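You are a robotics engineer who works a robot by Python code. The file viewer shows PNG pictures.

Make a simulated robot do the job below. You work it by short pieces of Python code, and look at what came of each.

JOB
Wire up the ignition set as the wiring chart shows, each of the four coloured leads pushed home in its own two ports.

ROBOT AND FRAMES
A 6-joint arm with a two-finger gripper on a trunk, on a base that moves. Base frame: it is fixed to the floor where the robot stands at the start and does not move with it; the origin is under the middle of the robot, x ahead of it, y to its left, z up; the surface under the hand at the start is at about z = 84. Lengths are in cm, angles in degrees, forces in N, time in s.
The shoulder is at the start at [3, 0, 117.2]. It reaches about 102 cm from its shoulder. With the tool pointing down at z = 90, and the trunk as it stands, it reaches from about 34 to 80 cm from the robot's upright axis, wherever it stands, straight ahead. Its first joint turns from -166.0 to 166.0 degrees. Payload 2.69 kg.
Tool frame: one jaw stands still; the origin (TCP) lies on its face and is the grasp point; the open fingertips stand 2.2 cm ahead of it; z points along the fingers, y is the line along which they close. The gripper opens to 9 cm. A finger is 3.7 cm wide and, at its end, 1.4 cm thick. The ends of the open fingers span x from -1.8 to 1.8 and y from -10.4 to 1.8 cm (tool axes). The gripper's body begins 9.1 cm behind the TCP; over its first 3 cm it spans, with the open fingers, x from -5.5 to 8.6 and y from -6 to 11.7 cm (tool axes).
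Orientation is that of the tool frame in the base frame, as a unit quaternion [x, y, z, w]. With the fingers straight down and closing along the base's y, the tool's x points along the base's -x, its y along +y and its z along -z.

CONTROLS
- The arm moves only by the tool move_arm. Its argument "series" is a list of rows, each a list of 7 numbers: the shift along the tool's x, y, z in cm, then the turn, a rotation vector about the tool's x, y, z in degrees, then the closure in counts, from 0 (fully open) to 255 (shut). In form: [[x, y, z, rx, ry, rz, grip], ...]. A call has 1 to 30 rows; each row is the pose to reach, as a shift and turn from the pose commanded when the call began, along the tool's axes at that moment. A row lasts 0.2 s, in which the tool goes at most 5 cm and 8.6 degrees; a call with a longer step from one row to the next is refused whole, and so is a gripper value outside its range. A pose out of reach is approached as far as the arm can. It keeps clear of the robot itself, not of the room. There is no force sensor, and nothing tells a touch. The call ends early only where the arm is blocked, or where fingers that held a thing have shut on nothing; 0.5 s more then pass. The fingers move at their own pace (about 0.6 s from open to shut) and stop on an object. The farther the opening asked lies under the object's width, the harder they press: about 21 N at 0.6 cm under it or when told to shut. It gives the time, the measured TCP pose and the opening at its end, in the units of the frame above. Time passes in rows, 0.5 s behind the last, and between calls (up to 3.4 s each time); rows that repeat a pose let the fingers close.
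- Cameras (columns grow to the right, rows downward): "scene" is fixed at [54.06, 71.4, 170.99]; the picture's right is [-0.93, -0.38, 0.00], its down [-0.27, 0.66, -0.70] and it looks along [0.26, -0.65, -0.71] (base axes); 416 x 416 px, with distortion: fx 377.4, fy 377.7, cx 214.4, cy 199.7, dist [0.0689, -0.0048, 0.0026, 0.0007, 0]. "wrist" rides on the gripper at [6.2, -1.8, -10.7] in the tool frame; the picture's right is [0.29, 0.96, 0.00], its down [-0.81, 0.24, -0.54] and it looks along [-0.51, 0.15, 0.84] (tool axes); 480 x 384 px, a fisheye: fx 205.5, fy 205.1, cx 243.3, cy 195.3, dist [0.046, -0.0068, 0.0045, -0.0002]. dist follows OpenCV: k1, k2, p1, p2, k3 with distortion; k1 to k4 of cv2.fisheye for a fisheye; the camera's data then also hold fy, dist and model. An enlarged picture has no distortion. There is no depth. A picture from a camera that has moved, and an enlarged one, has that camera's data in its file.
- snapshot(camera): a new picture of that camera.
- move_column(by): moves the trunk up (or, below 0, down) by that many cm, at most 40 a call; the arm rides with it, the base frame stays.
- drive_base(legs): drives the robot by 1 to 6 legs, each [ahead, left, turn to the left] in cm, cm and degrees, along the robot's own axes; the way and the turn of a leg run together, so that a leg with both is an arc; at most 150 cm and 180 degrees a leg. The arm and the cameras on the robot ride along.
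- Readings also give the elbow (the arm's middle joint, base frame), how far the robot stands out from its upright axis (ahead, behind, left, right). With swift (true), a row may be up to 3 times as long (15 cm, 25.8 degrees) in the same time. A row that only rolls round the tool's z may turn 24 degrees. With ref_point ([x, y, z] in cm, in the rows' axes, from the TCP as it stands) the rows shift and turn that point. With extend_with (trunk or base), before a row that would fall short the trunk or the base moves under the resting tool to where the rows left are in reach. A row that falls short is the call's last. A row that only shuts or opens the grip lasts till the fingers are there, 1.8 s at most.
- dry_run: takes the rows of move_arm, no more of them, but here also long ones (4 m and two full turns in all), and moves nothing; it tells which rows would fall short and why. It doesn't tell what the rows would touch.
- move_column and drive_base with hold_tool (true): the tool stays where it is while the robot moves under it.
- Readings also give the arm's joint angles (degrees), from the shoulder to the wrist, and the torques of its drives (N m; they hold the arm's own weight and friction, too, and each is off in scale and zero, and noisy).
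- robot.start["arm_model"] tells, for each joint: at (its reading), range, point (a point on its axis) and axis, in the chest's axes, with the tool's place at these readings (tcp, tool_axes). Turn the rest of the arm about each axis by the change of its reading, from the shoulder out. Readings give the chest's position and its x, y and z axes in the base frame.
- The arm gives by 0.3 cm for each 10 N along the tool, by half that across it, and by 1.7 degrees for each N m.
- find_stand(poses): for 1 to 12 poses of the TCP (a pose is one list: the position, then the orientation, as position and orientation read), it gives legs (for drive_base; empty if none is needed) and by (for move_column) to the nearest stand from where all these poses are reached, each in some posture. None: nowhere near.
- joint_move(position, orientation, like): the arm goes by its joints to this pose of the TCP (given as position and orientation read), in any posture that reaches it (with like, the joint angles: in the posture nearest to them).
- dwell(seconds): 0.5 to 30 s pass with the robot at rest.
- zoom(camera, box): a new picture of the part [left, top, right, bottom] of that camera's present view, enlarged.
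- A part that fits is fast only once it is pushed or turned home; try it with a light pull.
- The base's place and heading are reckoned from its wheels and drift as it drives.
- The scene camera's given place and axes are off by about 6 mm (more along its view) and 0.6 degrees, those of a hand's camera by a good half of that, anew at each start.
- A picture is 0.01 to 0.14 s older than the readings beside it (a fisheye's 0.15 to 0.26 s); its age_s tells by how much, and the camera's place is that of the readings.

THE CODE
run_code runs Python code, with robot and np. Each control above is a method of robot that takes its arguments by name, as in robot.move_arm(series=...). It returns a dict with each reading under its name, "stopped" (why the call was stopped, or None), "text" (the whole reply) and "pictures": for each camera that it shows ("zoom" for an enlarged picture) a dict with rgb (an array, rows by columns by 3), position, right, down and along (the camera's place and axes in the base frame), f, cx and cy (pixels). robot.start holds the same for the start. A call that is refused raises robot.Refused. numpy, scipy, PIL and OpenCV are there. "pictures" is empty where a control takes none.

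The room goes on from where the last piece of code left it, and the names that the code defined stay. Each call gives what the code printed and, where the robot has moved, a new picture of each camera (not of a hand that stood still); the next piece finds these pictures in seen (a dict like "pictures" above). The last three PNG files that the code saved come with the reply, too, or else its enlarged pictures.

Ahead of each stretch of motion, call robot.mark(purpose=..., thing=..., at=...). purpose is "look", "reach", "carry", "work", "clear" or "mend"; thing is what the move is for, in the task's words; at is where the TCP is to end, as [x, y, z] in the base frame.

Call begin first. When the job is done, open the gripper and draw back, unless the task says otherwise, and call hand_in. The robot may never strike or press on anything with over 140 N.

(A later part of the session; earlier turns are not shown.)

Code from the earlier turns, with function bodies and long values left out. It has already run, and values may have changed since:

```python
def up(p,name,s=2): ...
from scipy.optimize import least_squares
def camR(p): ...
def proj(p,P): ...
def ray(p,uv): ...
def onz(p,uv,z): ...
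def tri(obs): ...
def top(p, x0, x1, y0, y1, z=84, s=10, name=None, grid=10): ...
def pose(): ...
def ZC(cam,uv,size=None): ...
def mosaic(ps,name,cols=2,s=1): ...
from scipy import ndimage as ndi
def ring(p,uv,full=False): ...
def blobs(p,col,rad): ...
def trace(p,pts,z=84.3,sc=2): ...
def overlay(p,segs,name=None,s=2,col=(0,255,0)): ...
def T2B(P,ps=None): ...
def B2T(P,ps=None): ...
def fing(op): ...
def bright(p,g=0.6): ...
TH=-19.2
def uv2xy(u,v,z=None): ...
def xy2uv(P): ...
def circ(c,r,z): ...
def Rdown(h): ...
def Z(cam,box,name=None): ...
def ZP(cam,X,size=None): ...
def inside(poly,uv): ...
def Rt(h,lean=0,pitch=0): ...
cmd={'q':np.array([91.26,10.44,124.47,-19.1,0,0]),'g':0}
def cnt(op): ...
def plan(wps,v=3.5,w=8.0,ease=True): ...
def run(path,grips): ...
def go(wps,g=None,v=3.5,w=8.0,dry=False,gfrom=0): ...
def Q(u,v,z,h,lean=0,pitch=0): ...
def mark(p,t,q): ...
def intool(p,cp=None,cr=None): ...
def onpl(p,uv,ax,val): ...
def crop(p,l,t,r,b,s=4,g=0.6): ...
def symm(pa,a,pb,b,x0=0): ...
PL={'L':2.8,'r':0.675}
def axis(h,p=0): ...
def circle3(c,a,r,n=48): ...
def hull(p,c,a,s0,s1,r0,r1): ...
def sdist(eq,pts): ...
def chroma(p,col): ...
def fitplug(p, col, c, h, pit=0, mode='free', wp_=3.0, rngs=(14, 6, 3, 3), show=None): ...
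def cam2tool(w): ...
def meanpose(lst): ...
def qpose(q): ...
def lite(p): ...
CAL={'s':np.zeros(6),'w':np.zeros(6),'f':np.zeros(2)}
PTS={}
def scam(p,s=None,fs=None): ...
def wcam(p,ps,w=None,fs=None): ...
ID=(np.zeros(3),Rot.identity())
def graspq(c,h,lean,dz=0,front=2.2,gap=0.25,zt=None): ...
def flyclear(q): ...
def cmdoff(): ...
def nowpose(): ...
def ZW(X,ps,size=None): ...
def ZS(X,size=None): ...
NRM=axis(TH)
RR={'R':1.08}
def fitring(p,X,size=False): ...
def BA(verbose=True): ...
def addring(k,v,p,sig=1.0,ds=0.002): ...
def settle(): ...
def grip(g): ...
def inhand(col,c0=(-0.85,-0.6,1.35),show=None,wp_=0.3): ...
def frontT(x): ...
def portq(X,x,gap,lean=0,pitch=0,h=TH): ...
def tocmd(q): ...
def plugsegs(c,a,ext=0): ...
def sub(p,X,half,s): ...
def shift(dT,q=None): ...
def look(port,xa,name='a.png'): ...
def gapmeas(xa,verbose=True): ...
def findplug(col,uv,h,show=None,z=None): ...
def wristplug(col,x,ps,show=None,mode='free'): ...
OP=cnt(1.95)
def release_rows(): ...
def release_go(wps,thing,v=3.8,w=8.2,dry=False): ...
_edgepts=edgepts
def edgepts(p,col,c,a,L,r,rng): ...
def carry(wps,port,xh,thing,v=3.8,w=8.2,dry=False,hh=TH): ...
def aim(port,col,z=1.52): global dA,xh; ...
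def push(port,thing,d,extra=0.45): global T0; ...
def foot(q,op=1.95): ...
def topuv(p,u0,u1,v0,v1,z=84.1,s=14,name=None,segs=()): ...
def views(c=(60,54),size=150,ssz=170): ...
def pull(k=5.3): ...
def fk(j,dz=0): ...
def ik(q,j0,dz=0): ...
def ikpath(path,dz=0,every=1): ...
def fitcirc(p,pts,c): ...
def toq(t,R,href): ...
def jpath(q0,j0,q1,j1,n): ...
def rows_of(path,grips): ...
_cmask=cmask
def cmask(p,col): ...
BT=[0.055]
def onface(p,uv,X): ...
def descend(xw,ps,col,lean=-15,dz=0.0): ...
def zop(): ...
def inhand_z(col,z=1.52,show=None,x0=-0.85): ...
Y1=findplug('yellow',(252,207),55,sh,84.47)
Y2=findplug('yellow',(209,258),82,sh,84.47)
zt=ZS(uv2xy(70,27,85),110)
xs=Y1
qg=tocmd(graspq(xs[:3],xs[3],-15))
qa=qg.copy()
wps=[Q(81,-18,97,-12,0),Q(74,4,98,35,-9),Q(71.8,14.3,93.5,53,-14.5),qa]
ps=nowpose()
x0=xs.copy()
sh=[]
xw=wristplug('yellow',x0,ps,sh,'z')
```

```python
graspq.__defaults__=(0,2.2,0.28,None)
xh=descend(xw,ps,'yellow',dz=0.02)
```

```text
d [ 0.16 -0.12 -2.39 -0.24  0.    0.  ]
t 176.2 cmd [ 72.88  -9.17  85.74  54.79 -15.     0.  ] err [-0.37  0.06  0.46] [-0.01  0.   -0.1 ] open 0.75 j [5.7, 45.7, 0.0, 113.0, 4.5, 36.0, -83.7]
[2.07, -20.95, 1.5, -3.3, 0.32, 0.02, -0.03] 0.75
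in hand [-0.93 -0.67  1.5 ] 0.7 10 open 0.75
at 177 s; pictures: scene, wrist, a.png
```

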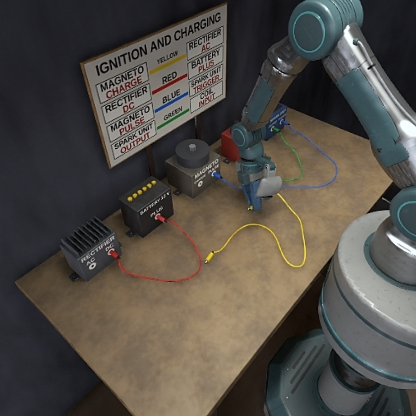

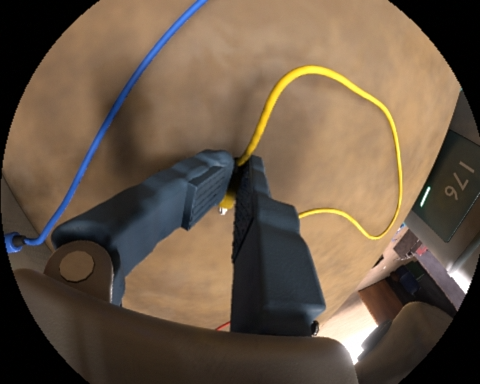

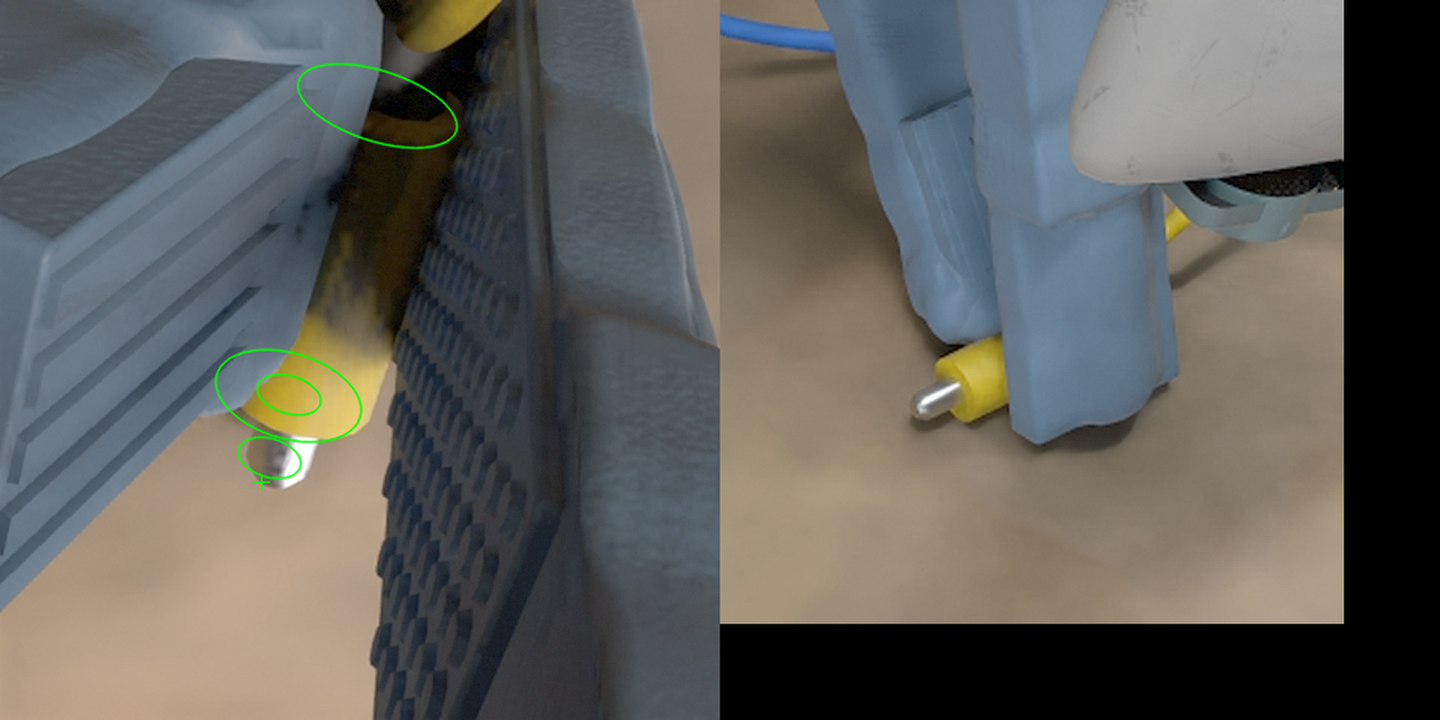

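```python
def cmask(p,col):
    a=p['rgb'].astype(float);r,g,b=a[...,0],a[...,1],a[...,2]
    if col=='blue' and p.get('cam')=='wrist': return (b-g)/(r+g+b+15)-BT[0]
    if col=='yellow' and p.get('cam')=='wrist': return (np.minimum(r,g)-b)/(r+g+b+15)-0.13
    return _cmask(p,col)
xh=inhand_z('yellow',zop(),None,-0.86)
wps=[Q(72.5,15.5,90,47,-10),Q(78,20,91.5,0,-2)]
carry(wps,'CHARGE',xh,'yellow lead')
aim('CHARGE','yellow',zop())
up(ZS(uv2xy(68,32,85),170),'b.png')
```

```text
in hand [-0.91 -0.69  1.5 ] 1.02 24 open 0.75
t 180.2 cmd [ 87.52  -6.29  89.67 -19.2    0.     0.  ] err [-0.42 -0.07  0.18] [ 0.28  0.3  -0.2 ] open 0.75 j [-4.5, 45.6, 0.0, 100.5, -0.4, 34.1, 4.8]
in hand [-0.88 -0.6   1.5 ] 1.07 48 open 0.75
[89.06 21.93 88.32] [89.02 21.96 88.39] 0.16 d [-2.39 -0.12 -0.01]
at 181 s; pictures: scene, wrist, a.png, b.png
```

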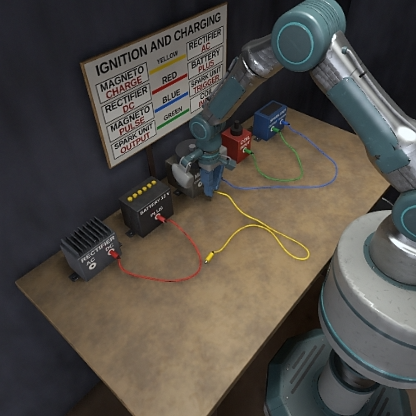

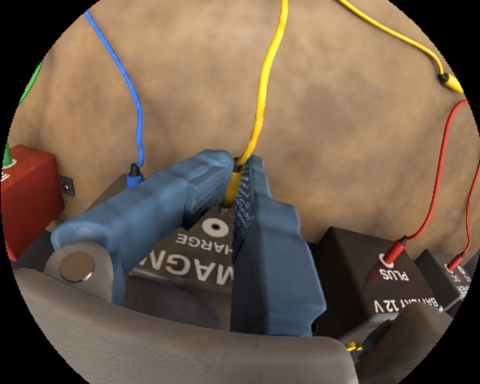

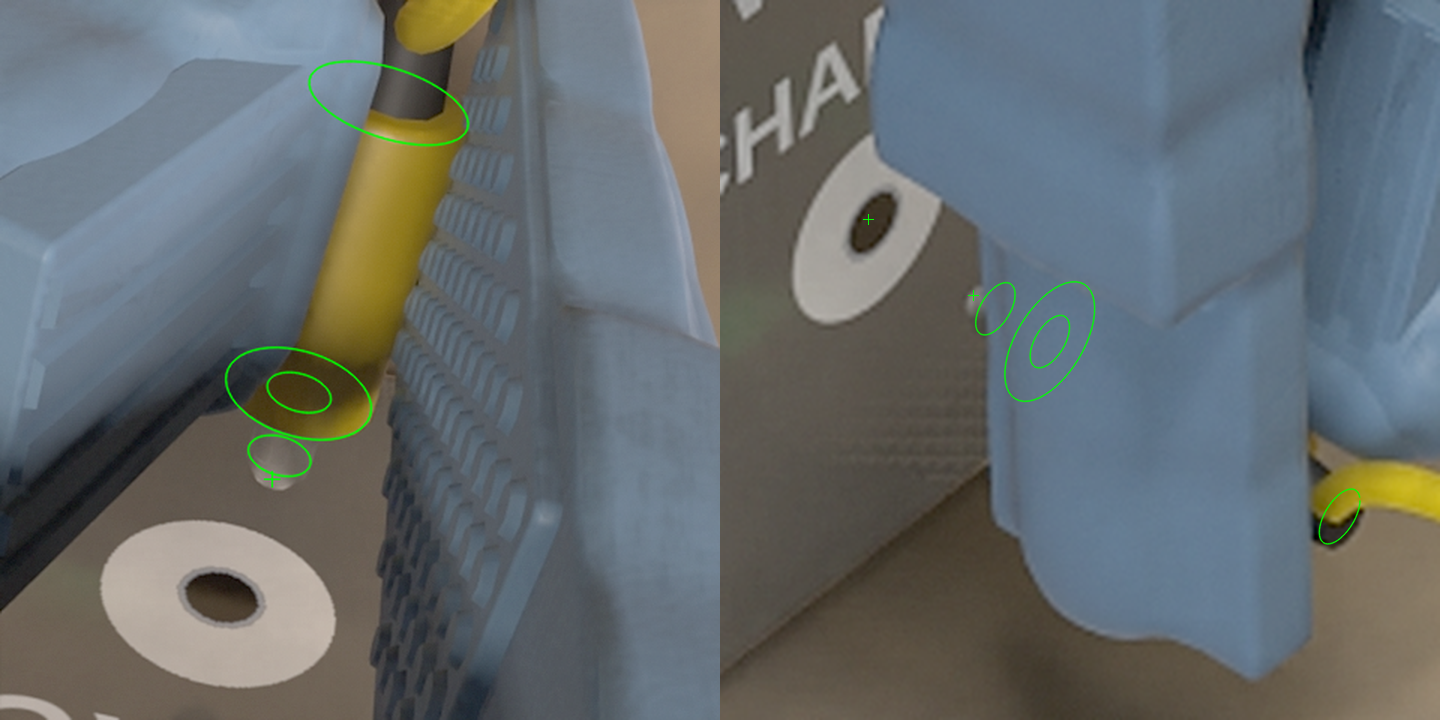

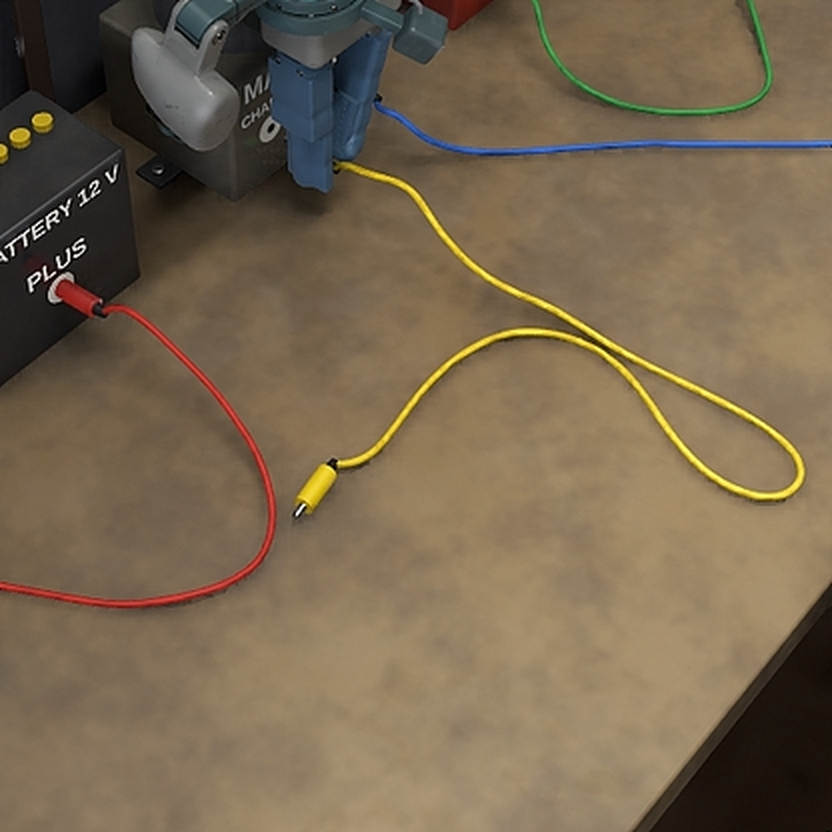

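```python
push('CHARGE','yellow lead',np.array([dA[0],dA[1],dA[2]-0.0]),0.6)
```

```text
t 182.1 cmd [ 90.3   -7.39  89.68 -19.2    0.     0.  ] err [-1.    0.16  0.11] [ 0.4   0.98 -0.09] open 0.71 j [-4.2, 48.6, 0.0, 94.1, -0.5, 38.2, 4.8]
[2.06, -26.14, 1.8, -6.0, 0.35, -0.01, -0.01] [2.04, -27.5, 2.17, -13.6, 0.16, -3.95, -0.12]
edges [[0.69, 1.12], [0.62, 1.12], [0.62, 1.13], [0.62, 1.12], [0.62, 1.12]] gap 0.041
at 183 s; pictures: scene, wrist, a.png
```

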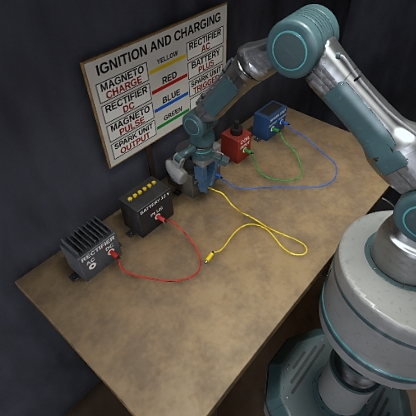

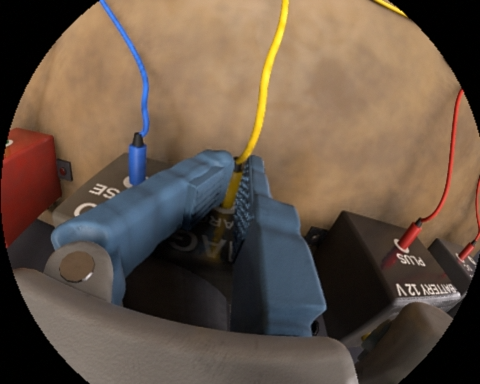

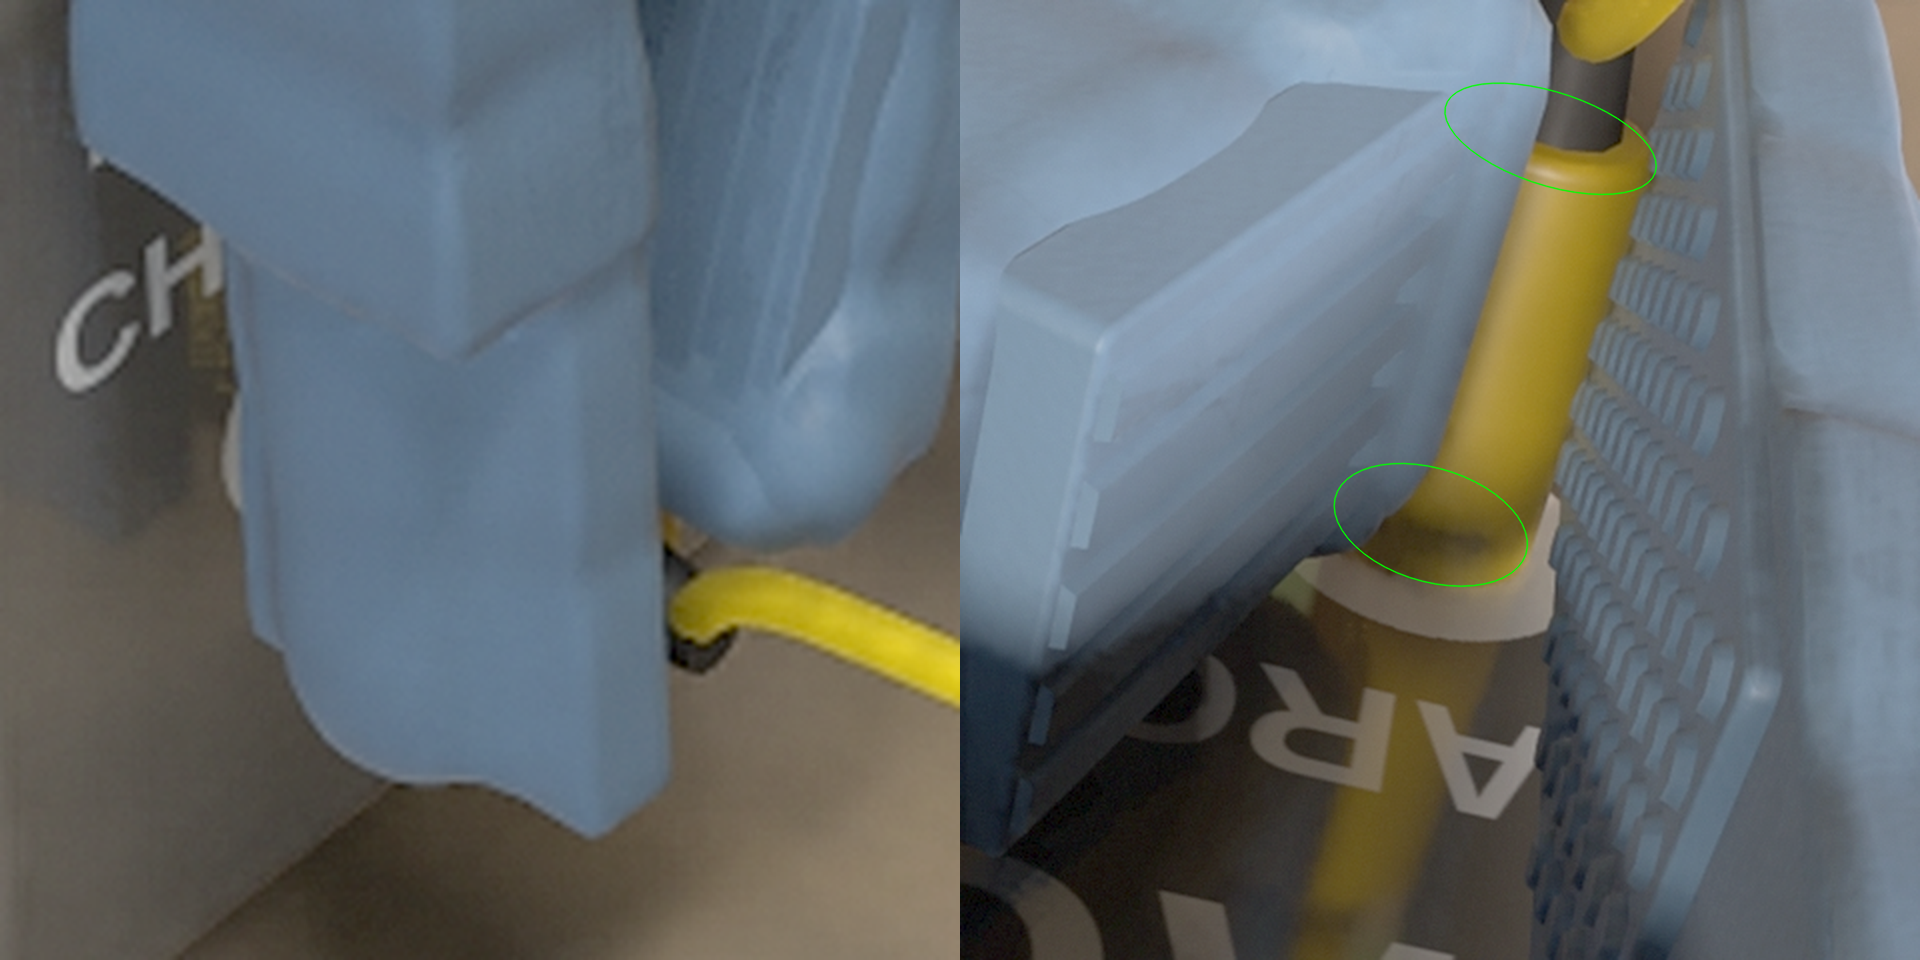

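```python
pull(4.9);look('CHARGE',xh)
```

```text
t 183.2 cmd [ 89.43  -7.09  89.68 -19.2    0.     0.  ] err [-0.16 -0.13  0.08] [0.36 0.06 0.03] open 0.71 j [-4.2, 47.8, 0.0, 95.6, -0.5, 36.6, 4.8]
0.9183673469387754 [0.34, -25.98, 2.09, -3.97, 0.85, 0.89, -0.21]
edges [[0.69, 1.15], [0.64, 1.16], [0.62, 1.16], [0.62, 1.16], [0.62, 1.14]] gap 0.059
at 184 s; pictures: scene, wrist, a.png
```

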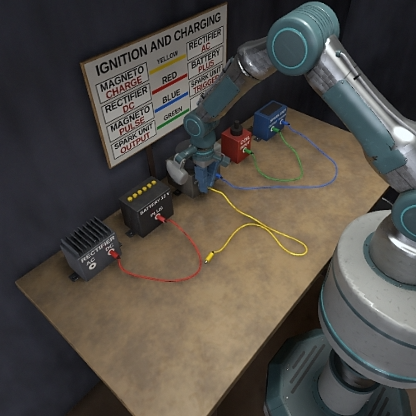

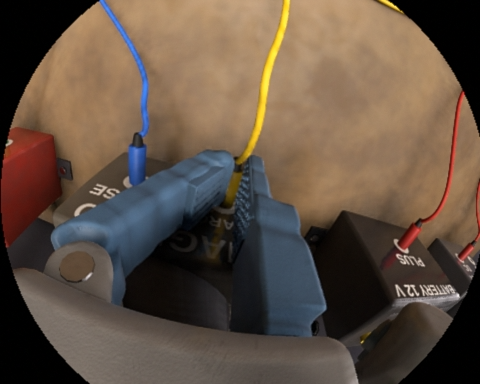

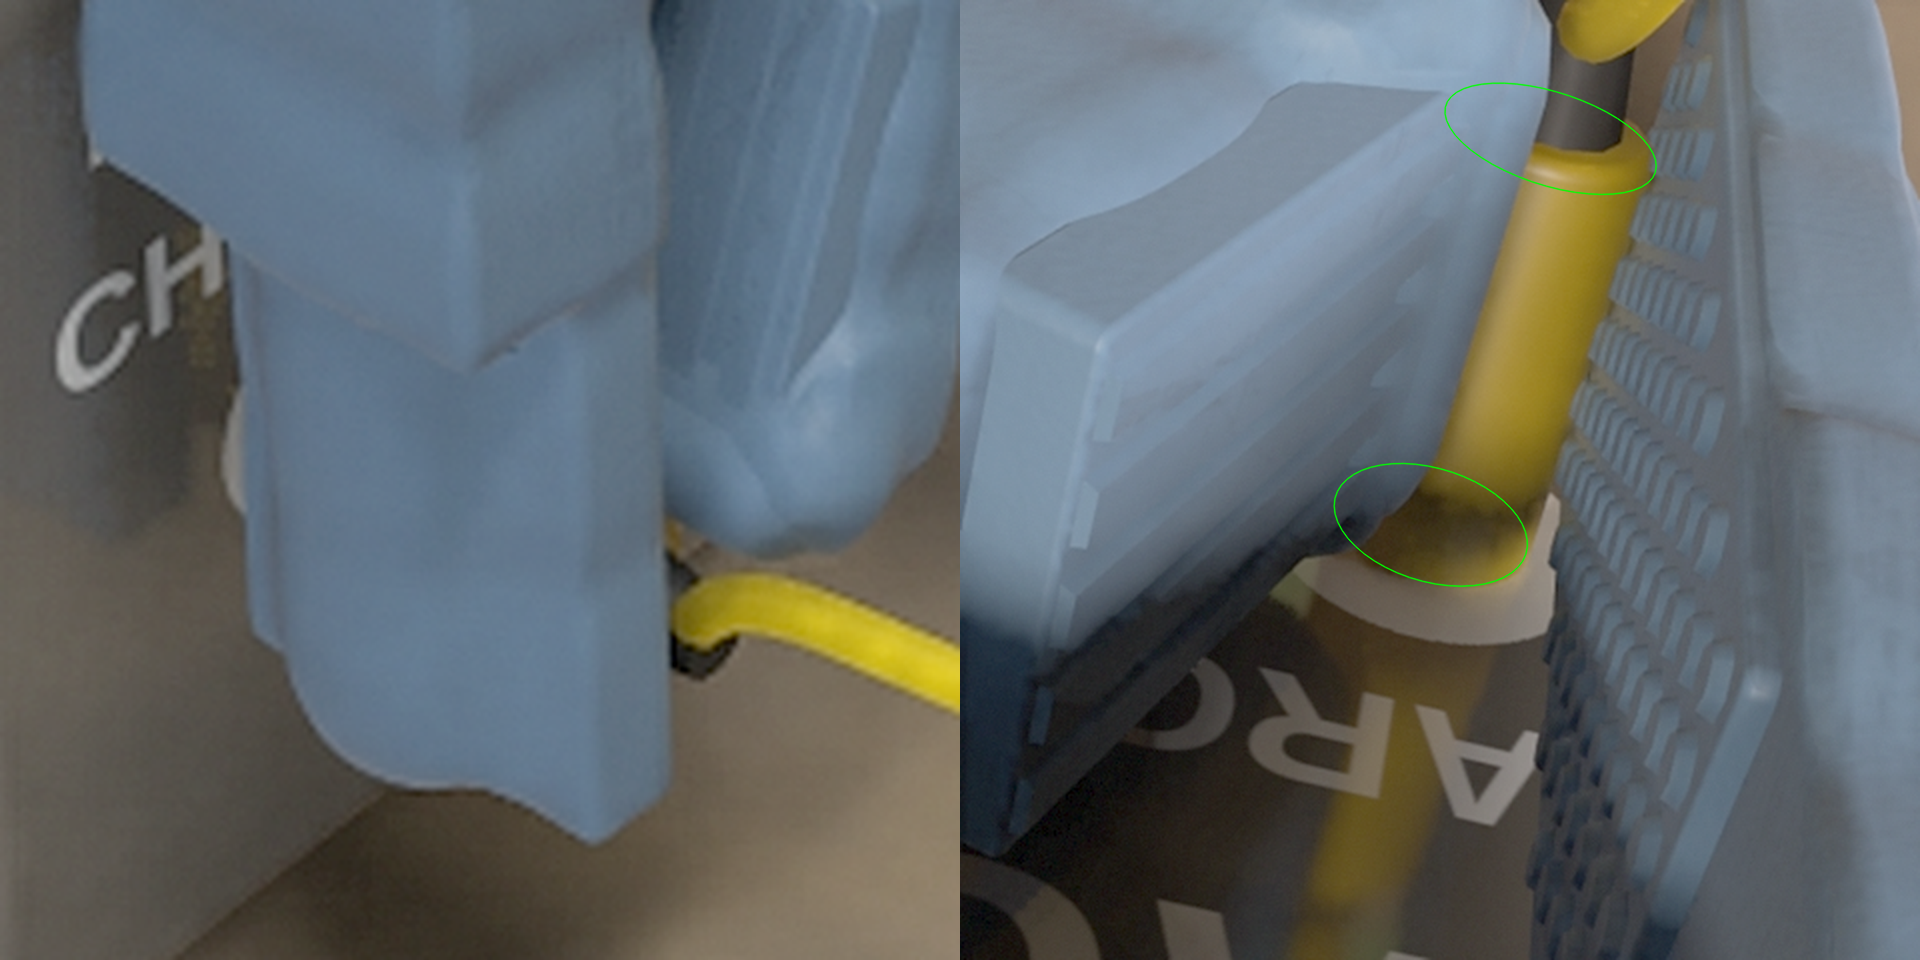

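```python
mark('clear','yellow lead',cmd['q'])
r=run([cmd['q'].copy(),shift([0.0,0.15,0])],[OP,OP]);r=settle();ps=nowpose();print(r['joint torques'])
wA=wcam(ZC('wrist',(230,200)),ID)
sh=[];x,e,n=fitplug(wA,'yellow',(-0.98,-0.78,1.55),180,0,wp_=0.1,show=sh,rngs=(24,12,6,3));print(x.round(2),e,n)
gapmeas(np.r_[x[:3],180,0])
mosaic([overlay(bright(wA,.6),plugsegs(x[:3],axis(x[3],x[4]))[:2]),overlay(bright(wA,.6),[])],'a.png')
```

```text
t 184.6 cmd [ 89.48  -6.95  89.68 -19.2    0.     0.  ] err [-0.43 -0.09  0.13] [ 0.36  0.06 -0.09] open 1.91 j [-4.4, 47.6, 0.0, 96.1, -0.5, 36.2, 4.9]
[2.21, -26.63, 1.61, -7.03, 0.42, -0.06, -0.1]
[ -1.13  -0.81   1.51 178.52  -3.94   2.76   0.62] 0.14084380870743018 88
edges [[0.74, 1.21], [0.69, 1.24], [0.64, 1.25], [0.66, 1.25], [0.66, 1.24]] gap 0.101
at 185 s; pictures: scene, wrist, a.png
```

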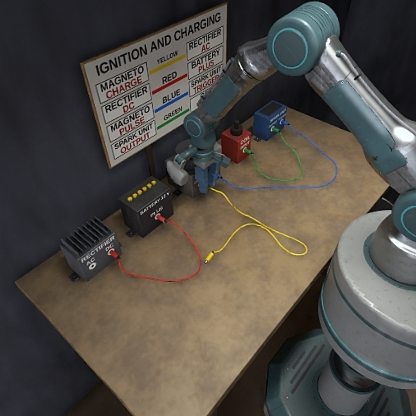

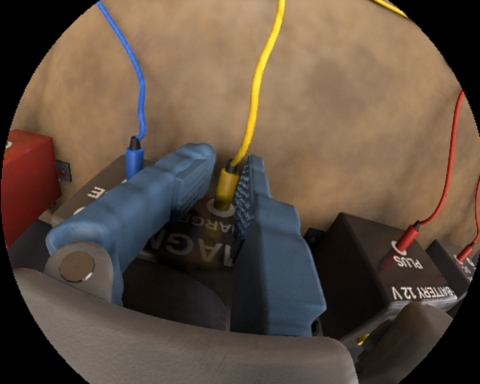

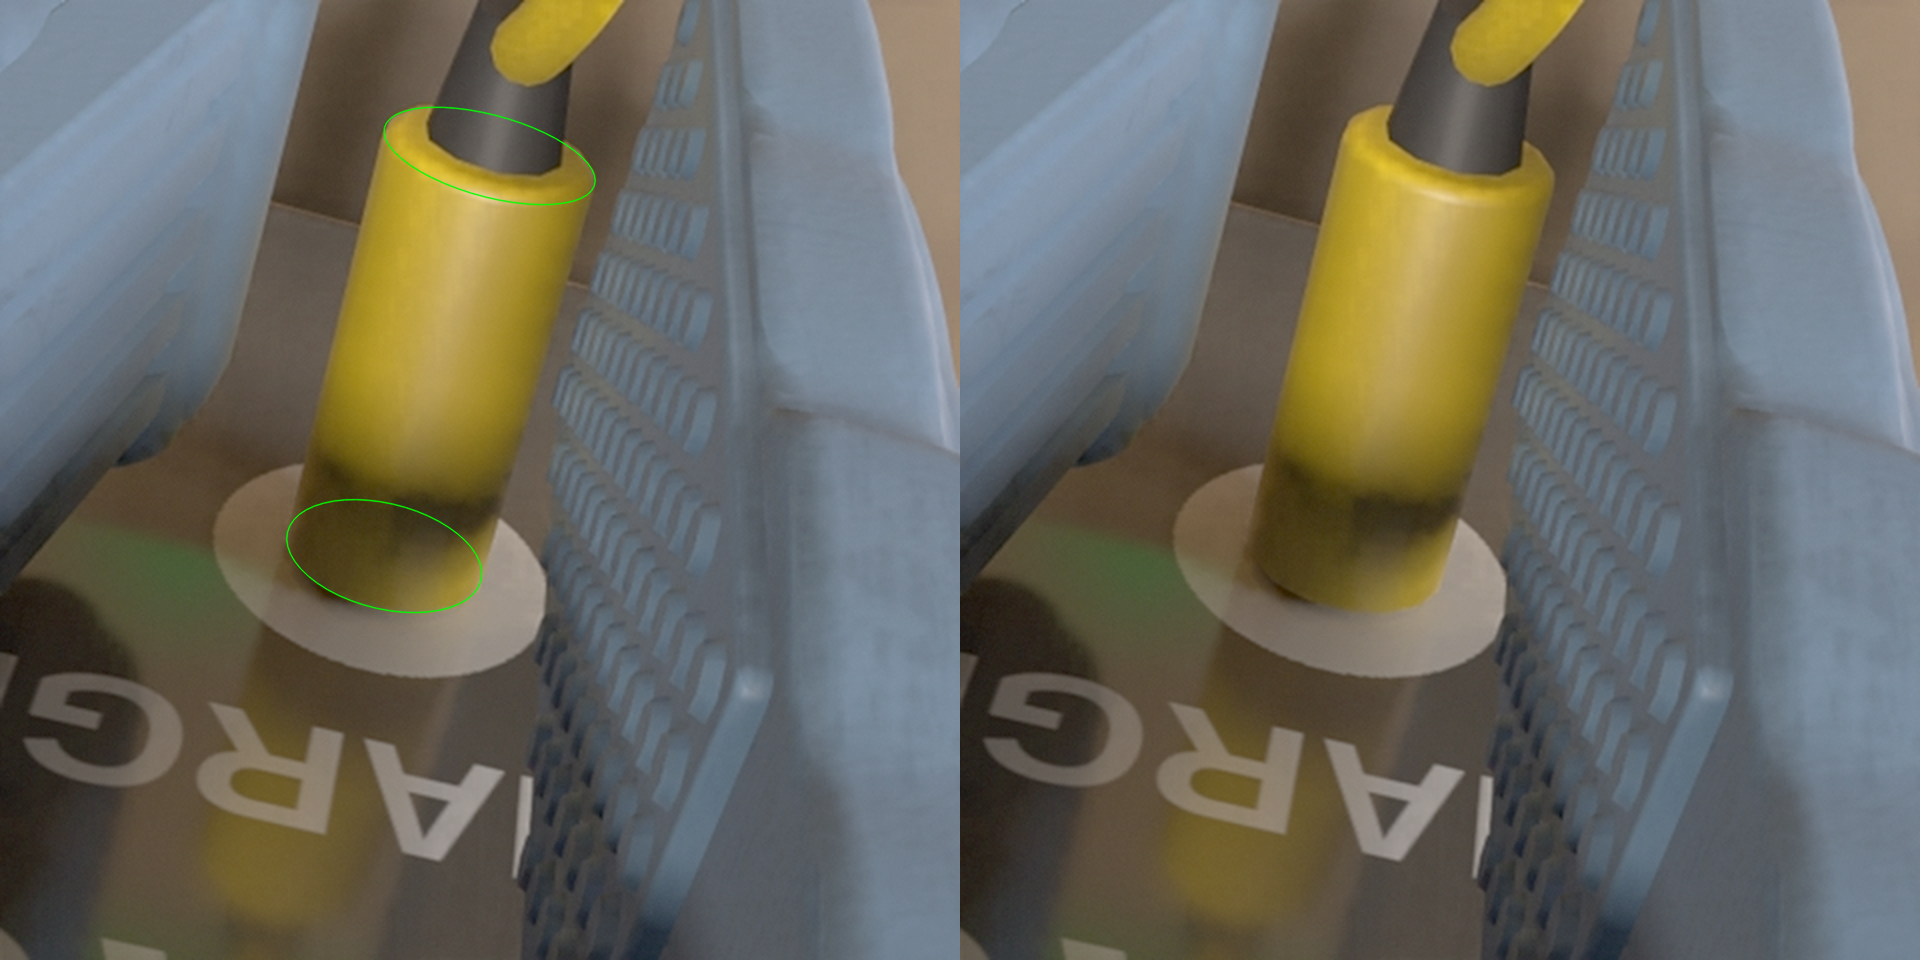

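```python
def seat(port,col,p,show=None,X=None):
    X=PTS[port] if X is None else X
    # ring: visible outer edge only, centre free in the face plane
    g=ndi.gaussian_filter(p['rgb'].astype(float).min(2),.8);L,rr=PL['L'],PL['r'];ev=axis(TH+90);ez=np.array([0,0,1.])
    for rng in(14,5,3):
        C=circle3(X,NRM,RR['R'],120);uv=proj(p,C);tn=np.roll(uv,-1,0)-np.roll(uv,1,0);N=np.c_[tn[:,1],-tn[:,0]];N/=np.linalg.norm(N,axis=1)[:,None];N*=np.sign(((uv-uv.mean(0))*N).sum(1))[:,None]
        k=sdist(hull(p,X,NRM,-3.6,0,rr,rr)[1],uv)>6;d=np.arange(-rng,rng,.1);Qq=uv[k][:,None]+N[k][:,None]*d[None,:,None]
        gr=-np.gradient(ndi.map_coordinates(g,[Qq[...,1],Qq[...,0]],order=3,mode='nearest'),axis=1);pts=Qq[np.arange(len(Qq)),gr.argmax(1)]
        P=np.array([onface(p,x,X) for x in pts]);s=least_squares(lambda v:(np.linalg.norm(P-X-v[0]*ev-v[1]*ez,axis=1)-RR['R'])*50,[0,0],loss='cauchy');X=X+s.x[0]*ev+s.x[1]*ez
    v=np.zeros(3)
    def ca(v):
        a=axis(TH+v[1],v[2]);return X-NRM*v[0]+NRM*0.45-a*(L/2+0.45),a
    for rng in(12,6,3,3):
        pts=_edgepts(p,col,*ca(v),L,rr,rng)
        s=least_squares(lambda v:np.r_[sdist(hull(p,*ca(v[:3]),-L/2,L/2,rr,rr)[1],pts)-v[3],v[1]*1.0],np.r_[v[:3],0],loss='cauchy',f_scale=max(.5,rng/6),diff_step=None);v=s.x
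    print(port,'gap,yaw,pitch,bias',v.round(2),np.median(abs(s.fun)).round(2),len(pts))
    if show is not None: show.append(overlay(bright(sub(p,X-NRM*1.5,110,0),.7),plugsegs(*ca(v))[:2]+[circle3(X,NRM,RR['R'])],s=2))
    return v
COL={'AC':'yellow','DC':'red','PLUS':'red','CHARGE':'yellow','PULSE':'blue','INPUT':'green','OUTPUT':'green','TRIGGER':'blue'}
sh=[]
for k in('DC','PLUS','INPUT','OUTPUT','TRIGGER'): seat(k,COL[k],ZS(PTS[k]-NRM*1.5,36),sh)
print('wrist')
for k in('CHARGE','PLUS'): seat(k,COL[k],ZW(PTS[k]-NRM*1.0,ps),sh)
sh.append(bright(ZW(PTS['PULSE']-NRM*1.5,ps))['rgb'][20:460,20:460])
mosaic(sh,'a.png',cols=4)
```

```text
DC gap,yaw,pitch,bias [ 0.    0.   -1.69 -0.26] 0.21 95
PLUS gap,yaw,pitch,bias [ 0.05  2.89 -2.21 -0.11] 0.16 94
INPUT gap,yaw,pitch,bias [ 0.01  1.46 -0.96 -0.17] 0.08 95
OUTPUT gap,yaw,pitch,bias [ 0.02  2.17 -1.72 -0.07] 0.06 94
TRIGGER gap,yaw,pitch,bias [ 0.03  1.56 -2.23 -0.21] 0.15 94
wrist
CHARGE gap,yaw,pitch,bias [ 0.05  1.42  3.59 -0.12] 0.23 89
PLUS gap,yaw,pitch,bias [0.01 0.3  0.8  0.12] 0.27 92
at 185 s; pictures: a.png
```

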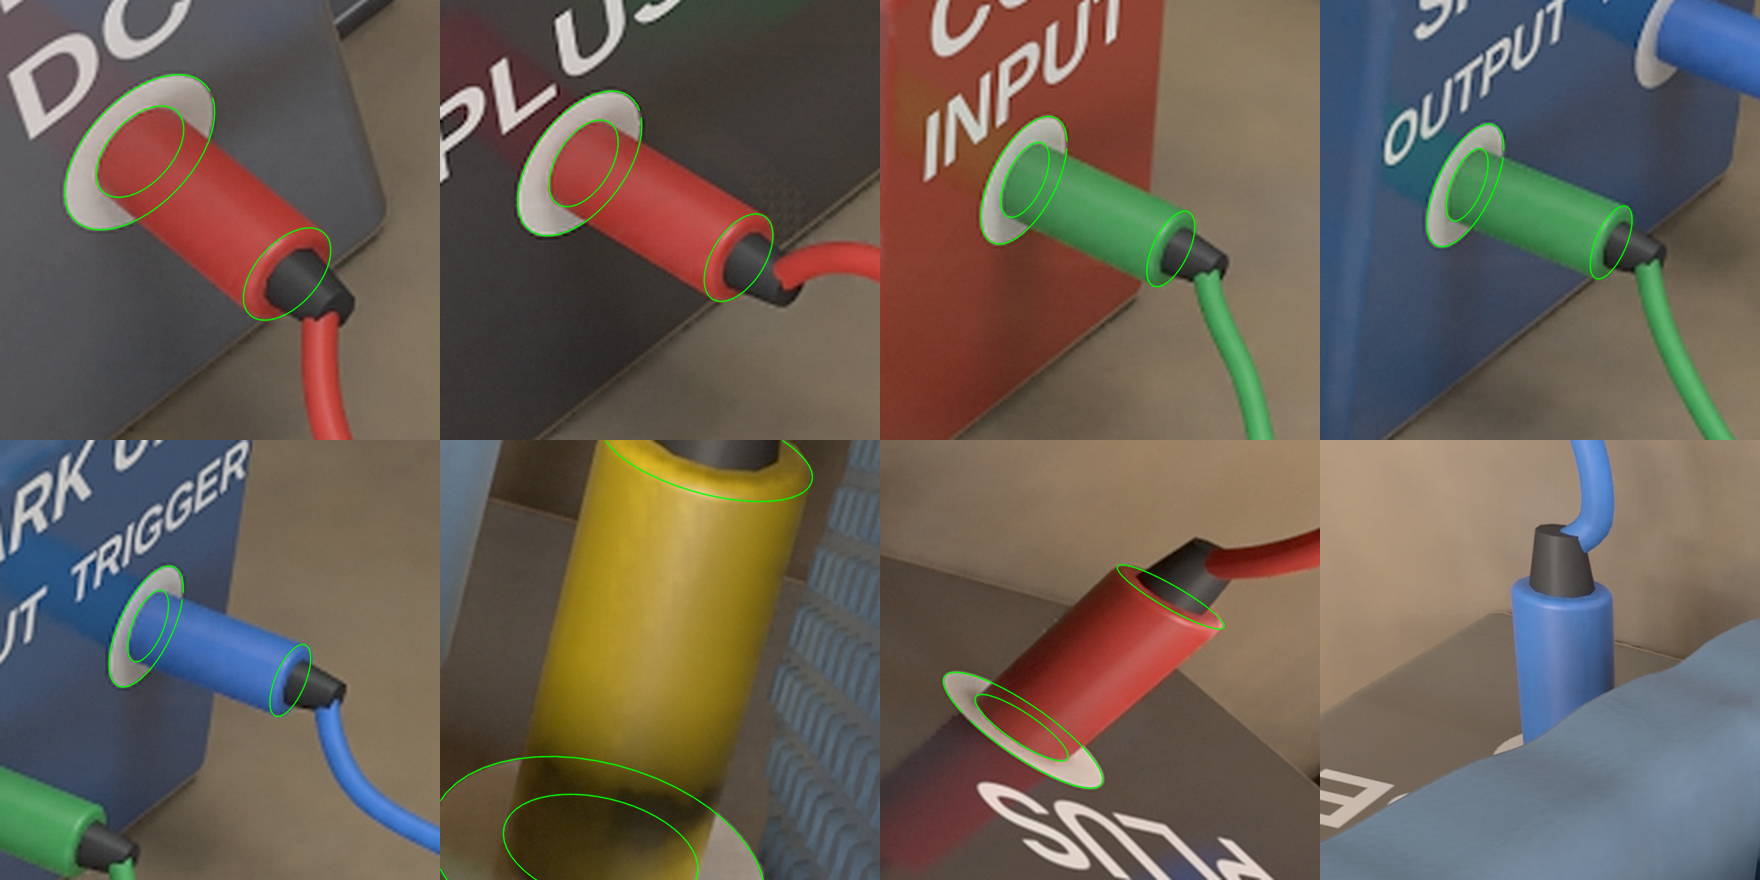

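```python
mark('work','yellow lead',cmd['q'])
q1=shift([0,-0.19,0.12]);r=run([q1,q1],[OP,255]);r=settle();print(r['joint torques'],r['opening'])
wA=wcam(ZC('wrist',(230,200)),ID)
x,e,n=fitplug(wA,'yellow',(-1.13,-0.61,1.4),180,-4,wp_=0.5,rngs=(12,6,3));print(x.round(2),e,n)
xh=np.r_[x[:3],180,0] if abs(x[2]-1.4)<.2 else np.array([-1.13,-.61,1.4,180,0])
gapmeas(xh);overlay(bright(wA,.6),plugsegs(x[:3],axis(x[3],x[4]))[:2],'a.png')
```

```text
t 186.0 cmd [ 89.42  -7.13  89.56 -19.2    0.     0.  ] err [-0.31  0.02  0.08] [0.38 0.17 0.03] open 0.91 j [-4.2, 47.8, 0.0, 96.0, -0.5, 36.2, 4.7]
[1.83, -27.54, 1.98, -5.94, 0.4, 0.07, -0.04] 0.91
[ -1.06  -0.61   1.3  178.32  -3.48   2.76   0.62] 0.4159483735139986 48
edges [[0.72, 1.19], [0.7, 1.22], [0.64, 1.22], [0.65, 1.23], [0.65, 1.22]] gap 0.096
at 187 s; pictures: scene, wrist, a.png
```

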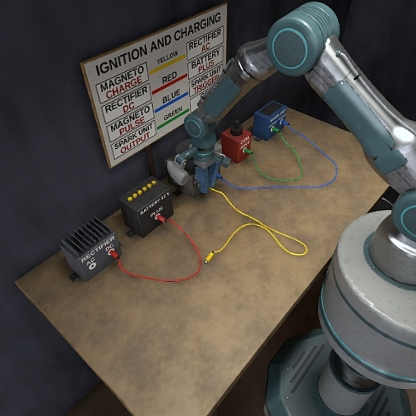

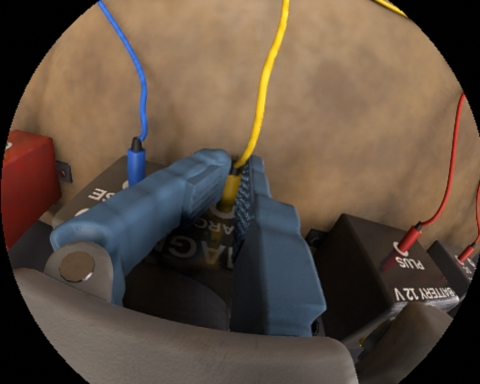

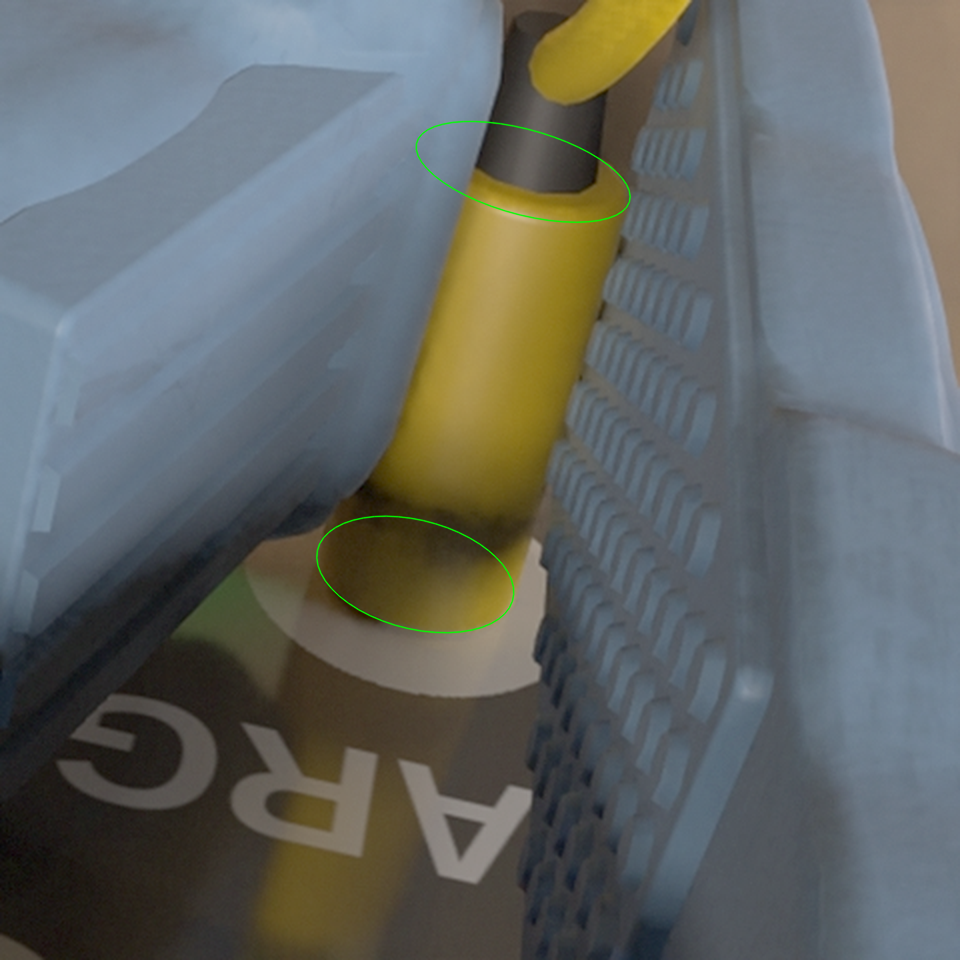

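```python
pv=np.array([-2.9,-0.58,1.25]);q0=cmd['q'].copy();Pw=T2B(pv,qpose(q0))
def about(dh,dp,fw):
    o=q0[3:]+[dh,0,dp];return np.r_[Pw+NRM*fw-Rt(*o).apply(pv),o]
r=run([about(-1.3,2.6,0.15),about(-1.3,2.6,0.55),about(-1.3,2.6,0.95)],[255]*3);r=settle();print(r['joint torques'])
gapmeas(xh);look('CHARGE',xh)
```

```text
t 187.4 cmd [ 90.41  -7.41  89.69 -20.5    0.     2.6 ] err [-1.22  0.27  0.01] [-0.02  1.13  0.01] open 0.91 j [-3.9, 49.7, 0.0, 91.7, 0.5, 42.1, 5.1]
[2.58, -30.11, 1.74, -16.37, 0.07, -5.13, -0.08]
edges [[0.63, 1.06], [0.63, 1.05], [0.63, 1.05], [0.64, 1.05], [0.64, 1.05]] gap -0.024
at 188 s; pictures: scene, wrist, a.png
```

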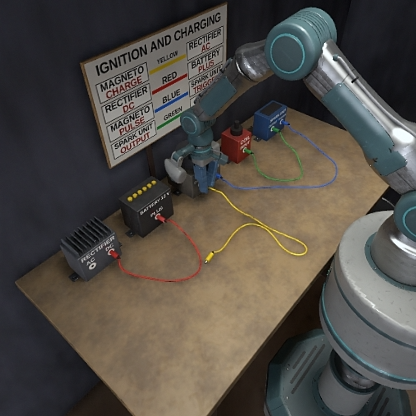

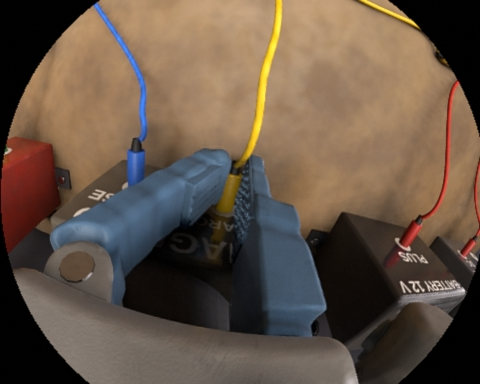

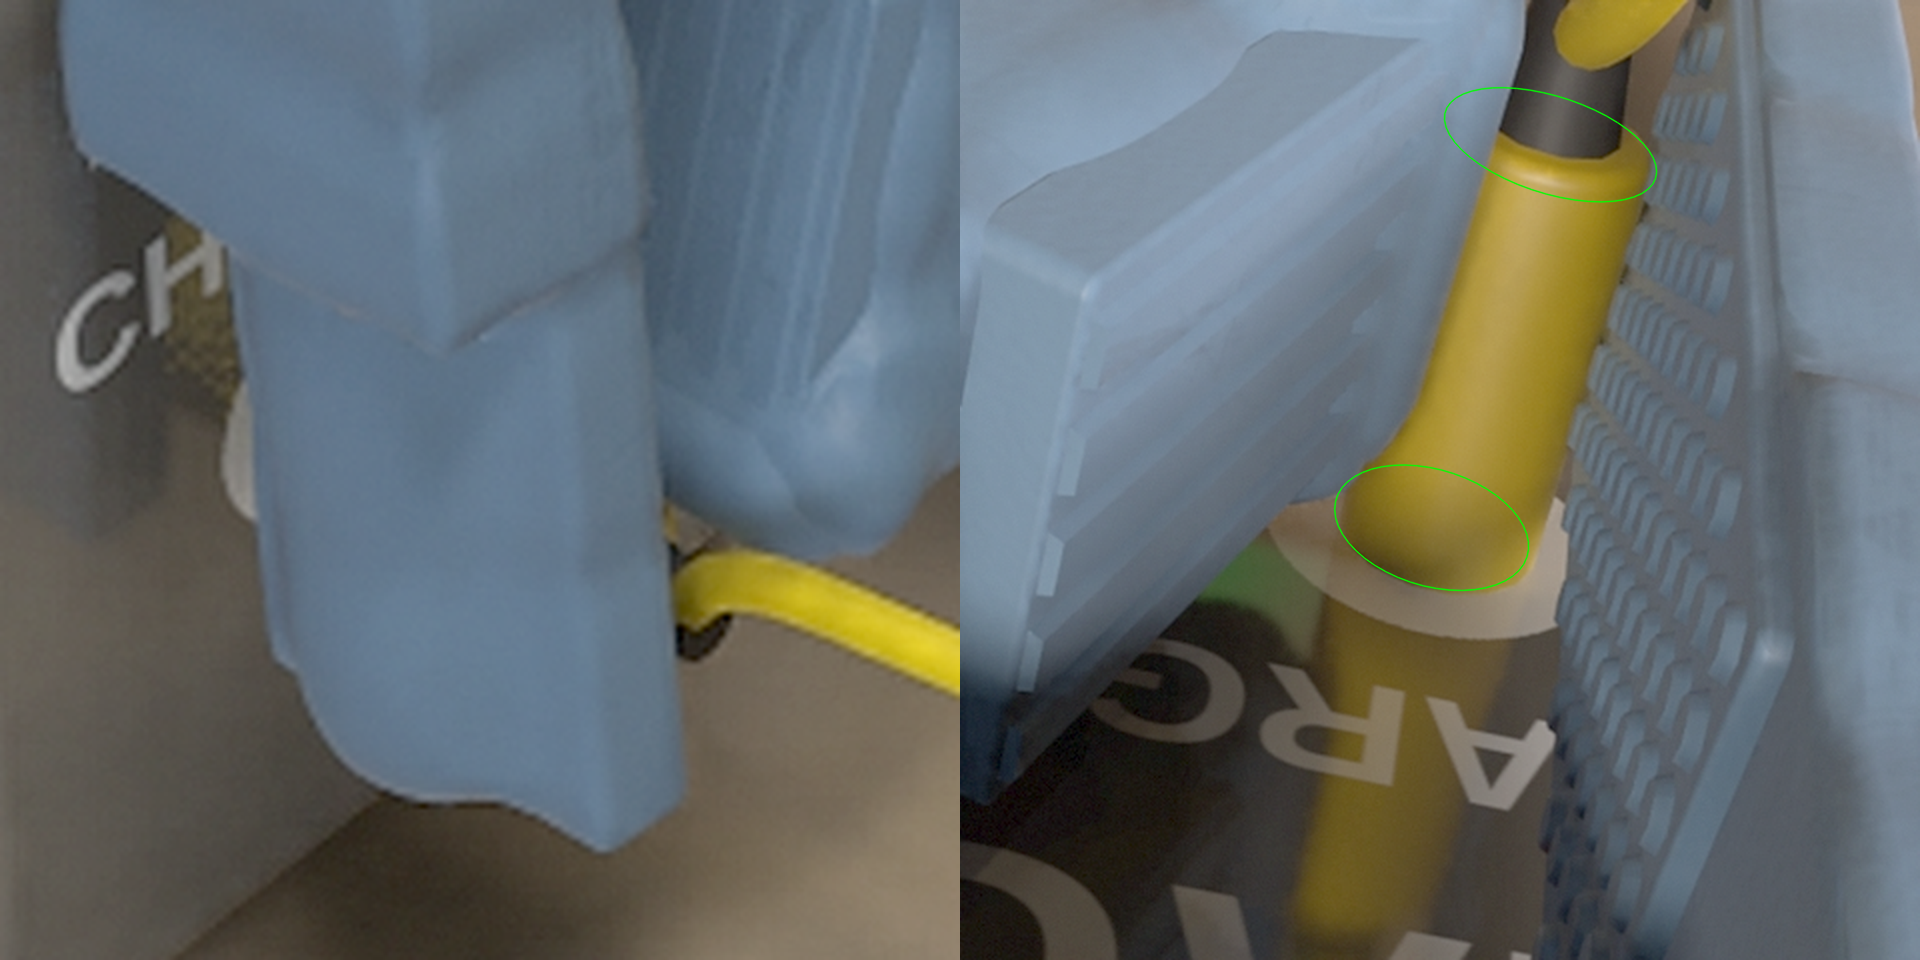

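```python
r=run([about(-1.3,2.9,0.4),about(-1.3,3.2,-0.16)],[255]*2);r=settle();print(r['joint torques']);gapmeas(xh)
sh=[];Y2=findplug('yellow',(209,258),82,sh,84.47)
zt=ZS(uv2xy(70,36,85),70)
overlay(zt,[np.c_[f[:,:2],np.full(len(f),84.1)] for f in foot(graspq(Y2[:3],Y2[3],-15,gap=.55),2.1)],'b.png')
```

```text
t 188.7 cmd [ 89.37  -7.05  89.72 -20.5    0.     3.2 ] err [-0.19 -0.09 -0.03] [0.14 0.15 0.01] open 0.91 j [-4.0, 49.0, 0.0, 92.9, 0.3, 41.2, 5.3]
[2.38, -26.34, 1.67, -4.57, 0.3, 0.96, 0.2]
edges [[0.63, 1.08], [0.64, 1.07], [0.63, 1.07], [0.64, 1.07], [0.65, 1.07]] gap -0.008
scene [69.34 39.49 84.47] 82.1 0.45 95
at 189 s; pictures: scene, wrist, b.png
```

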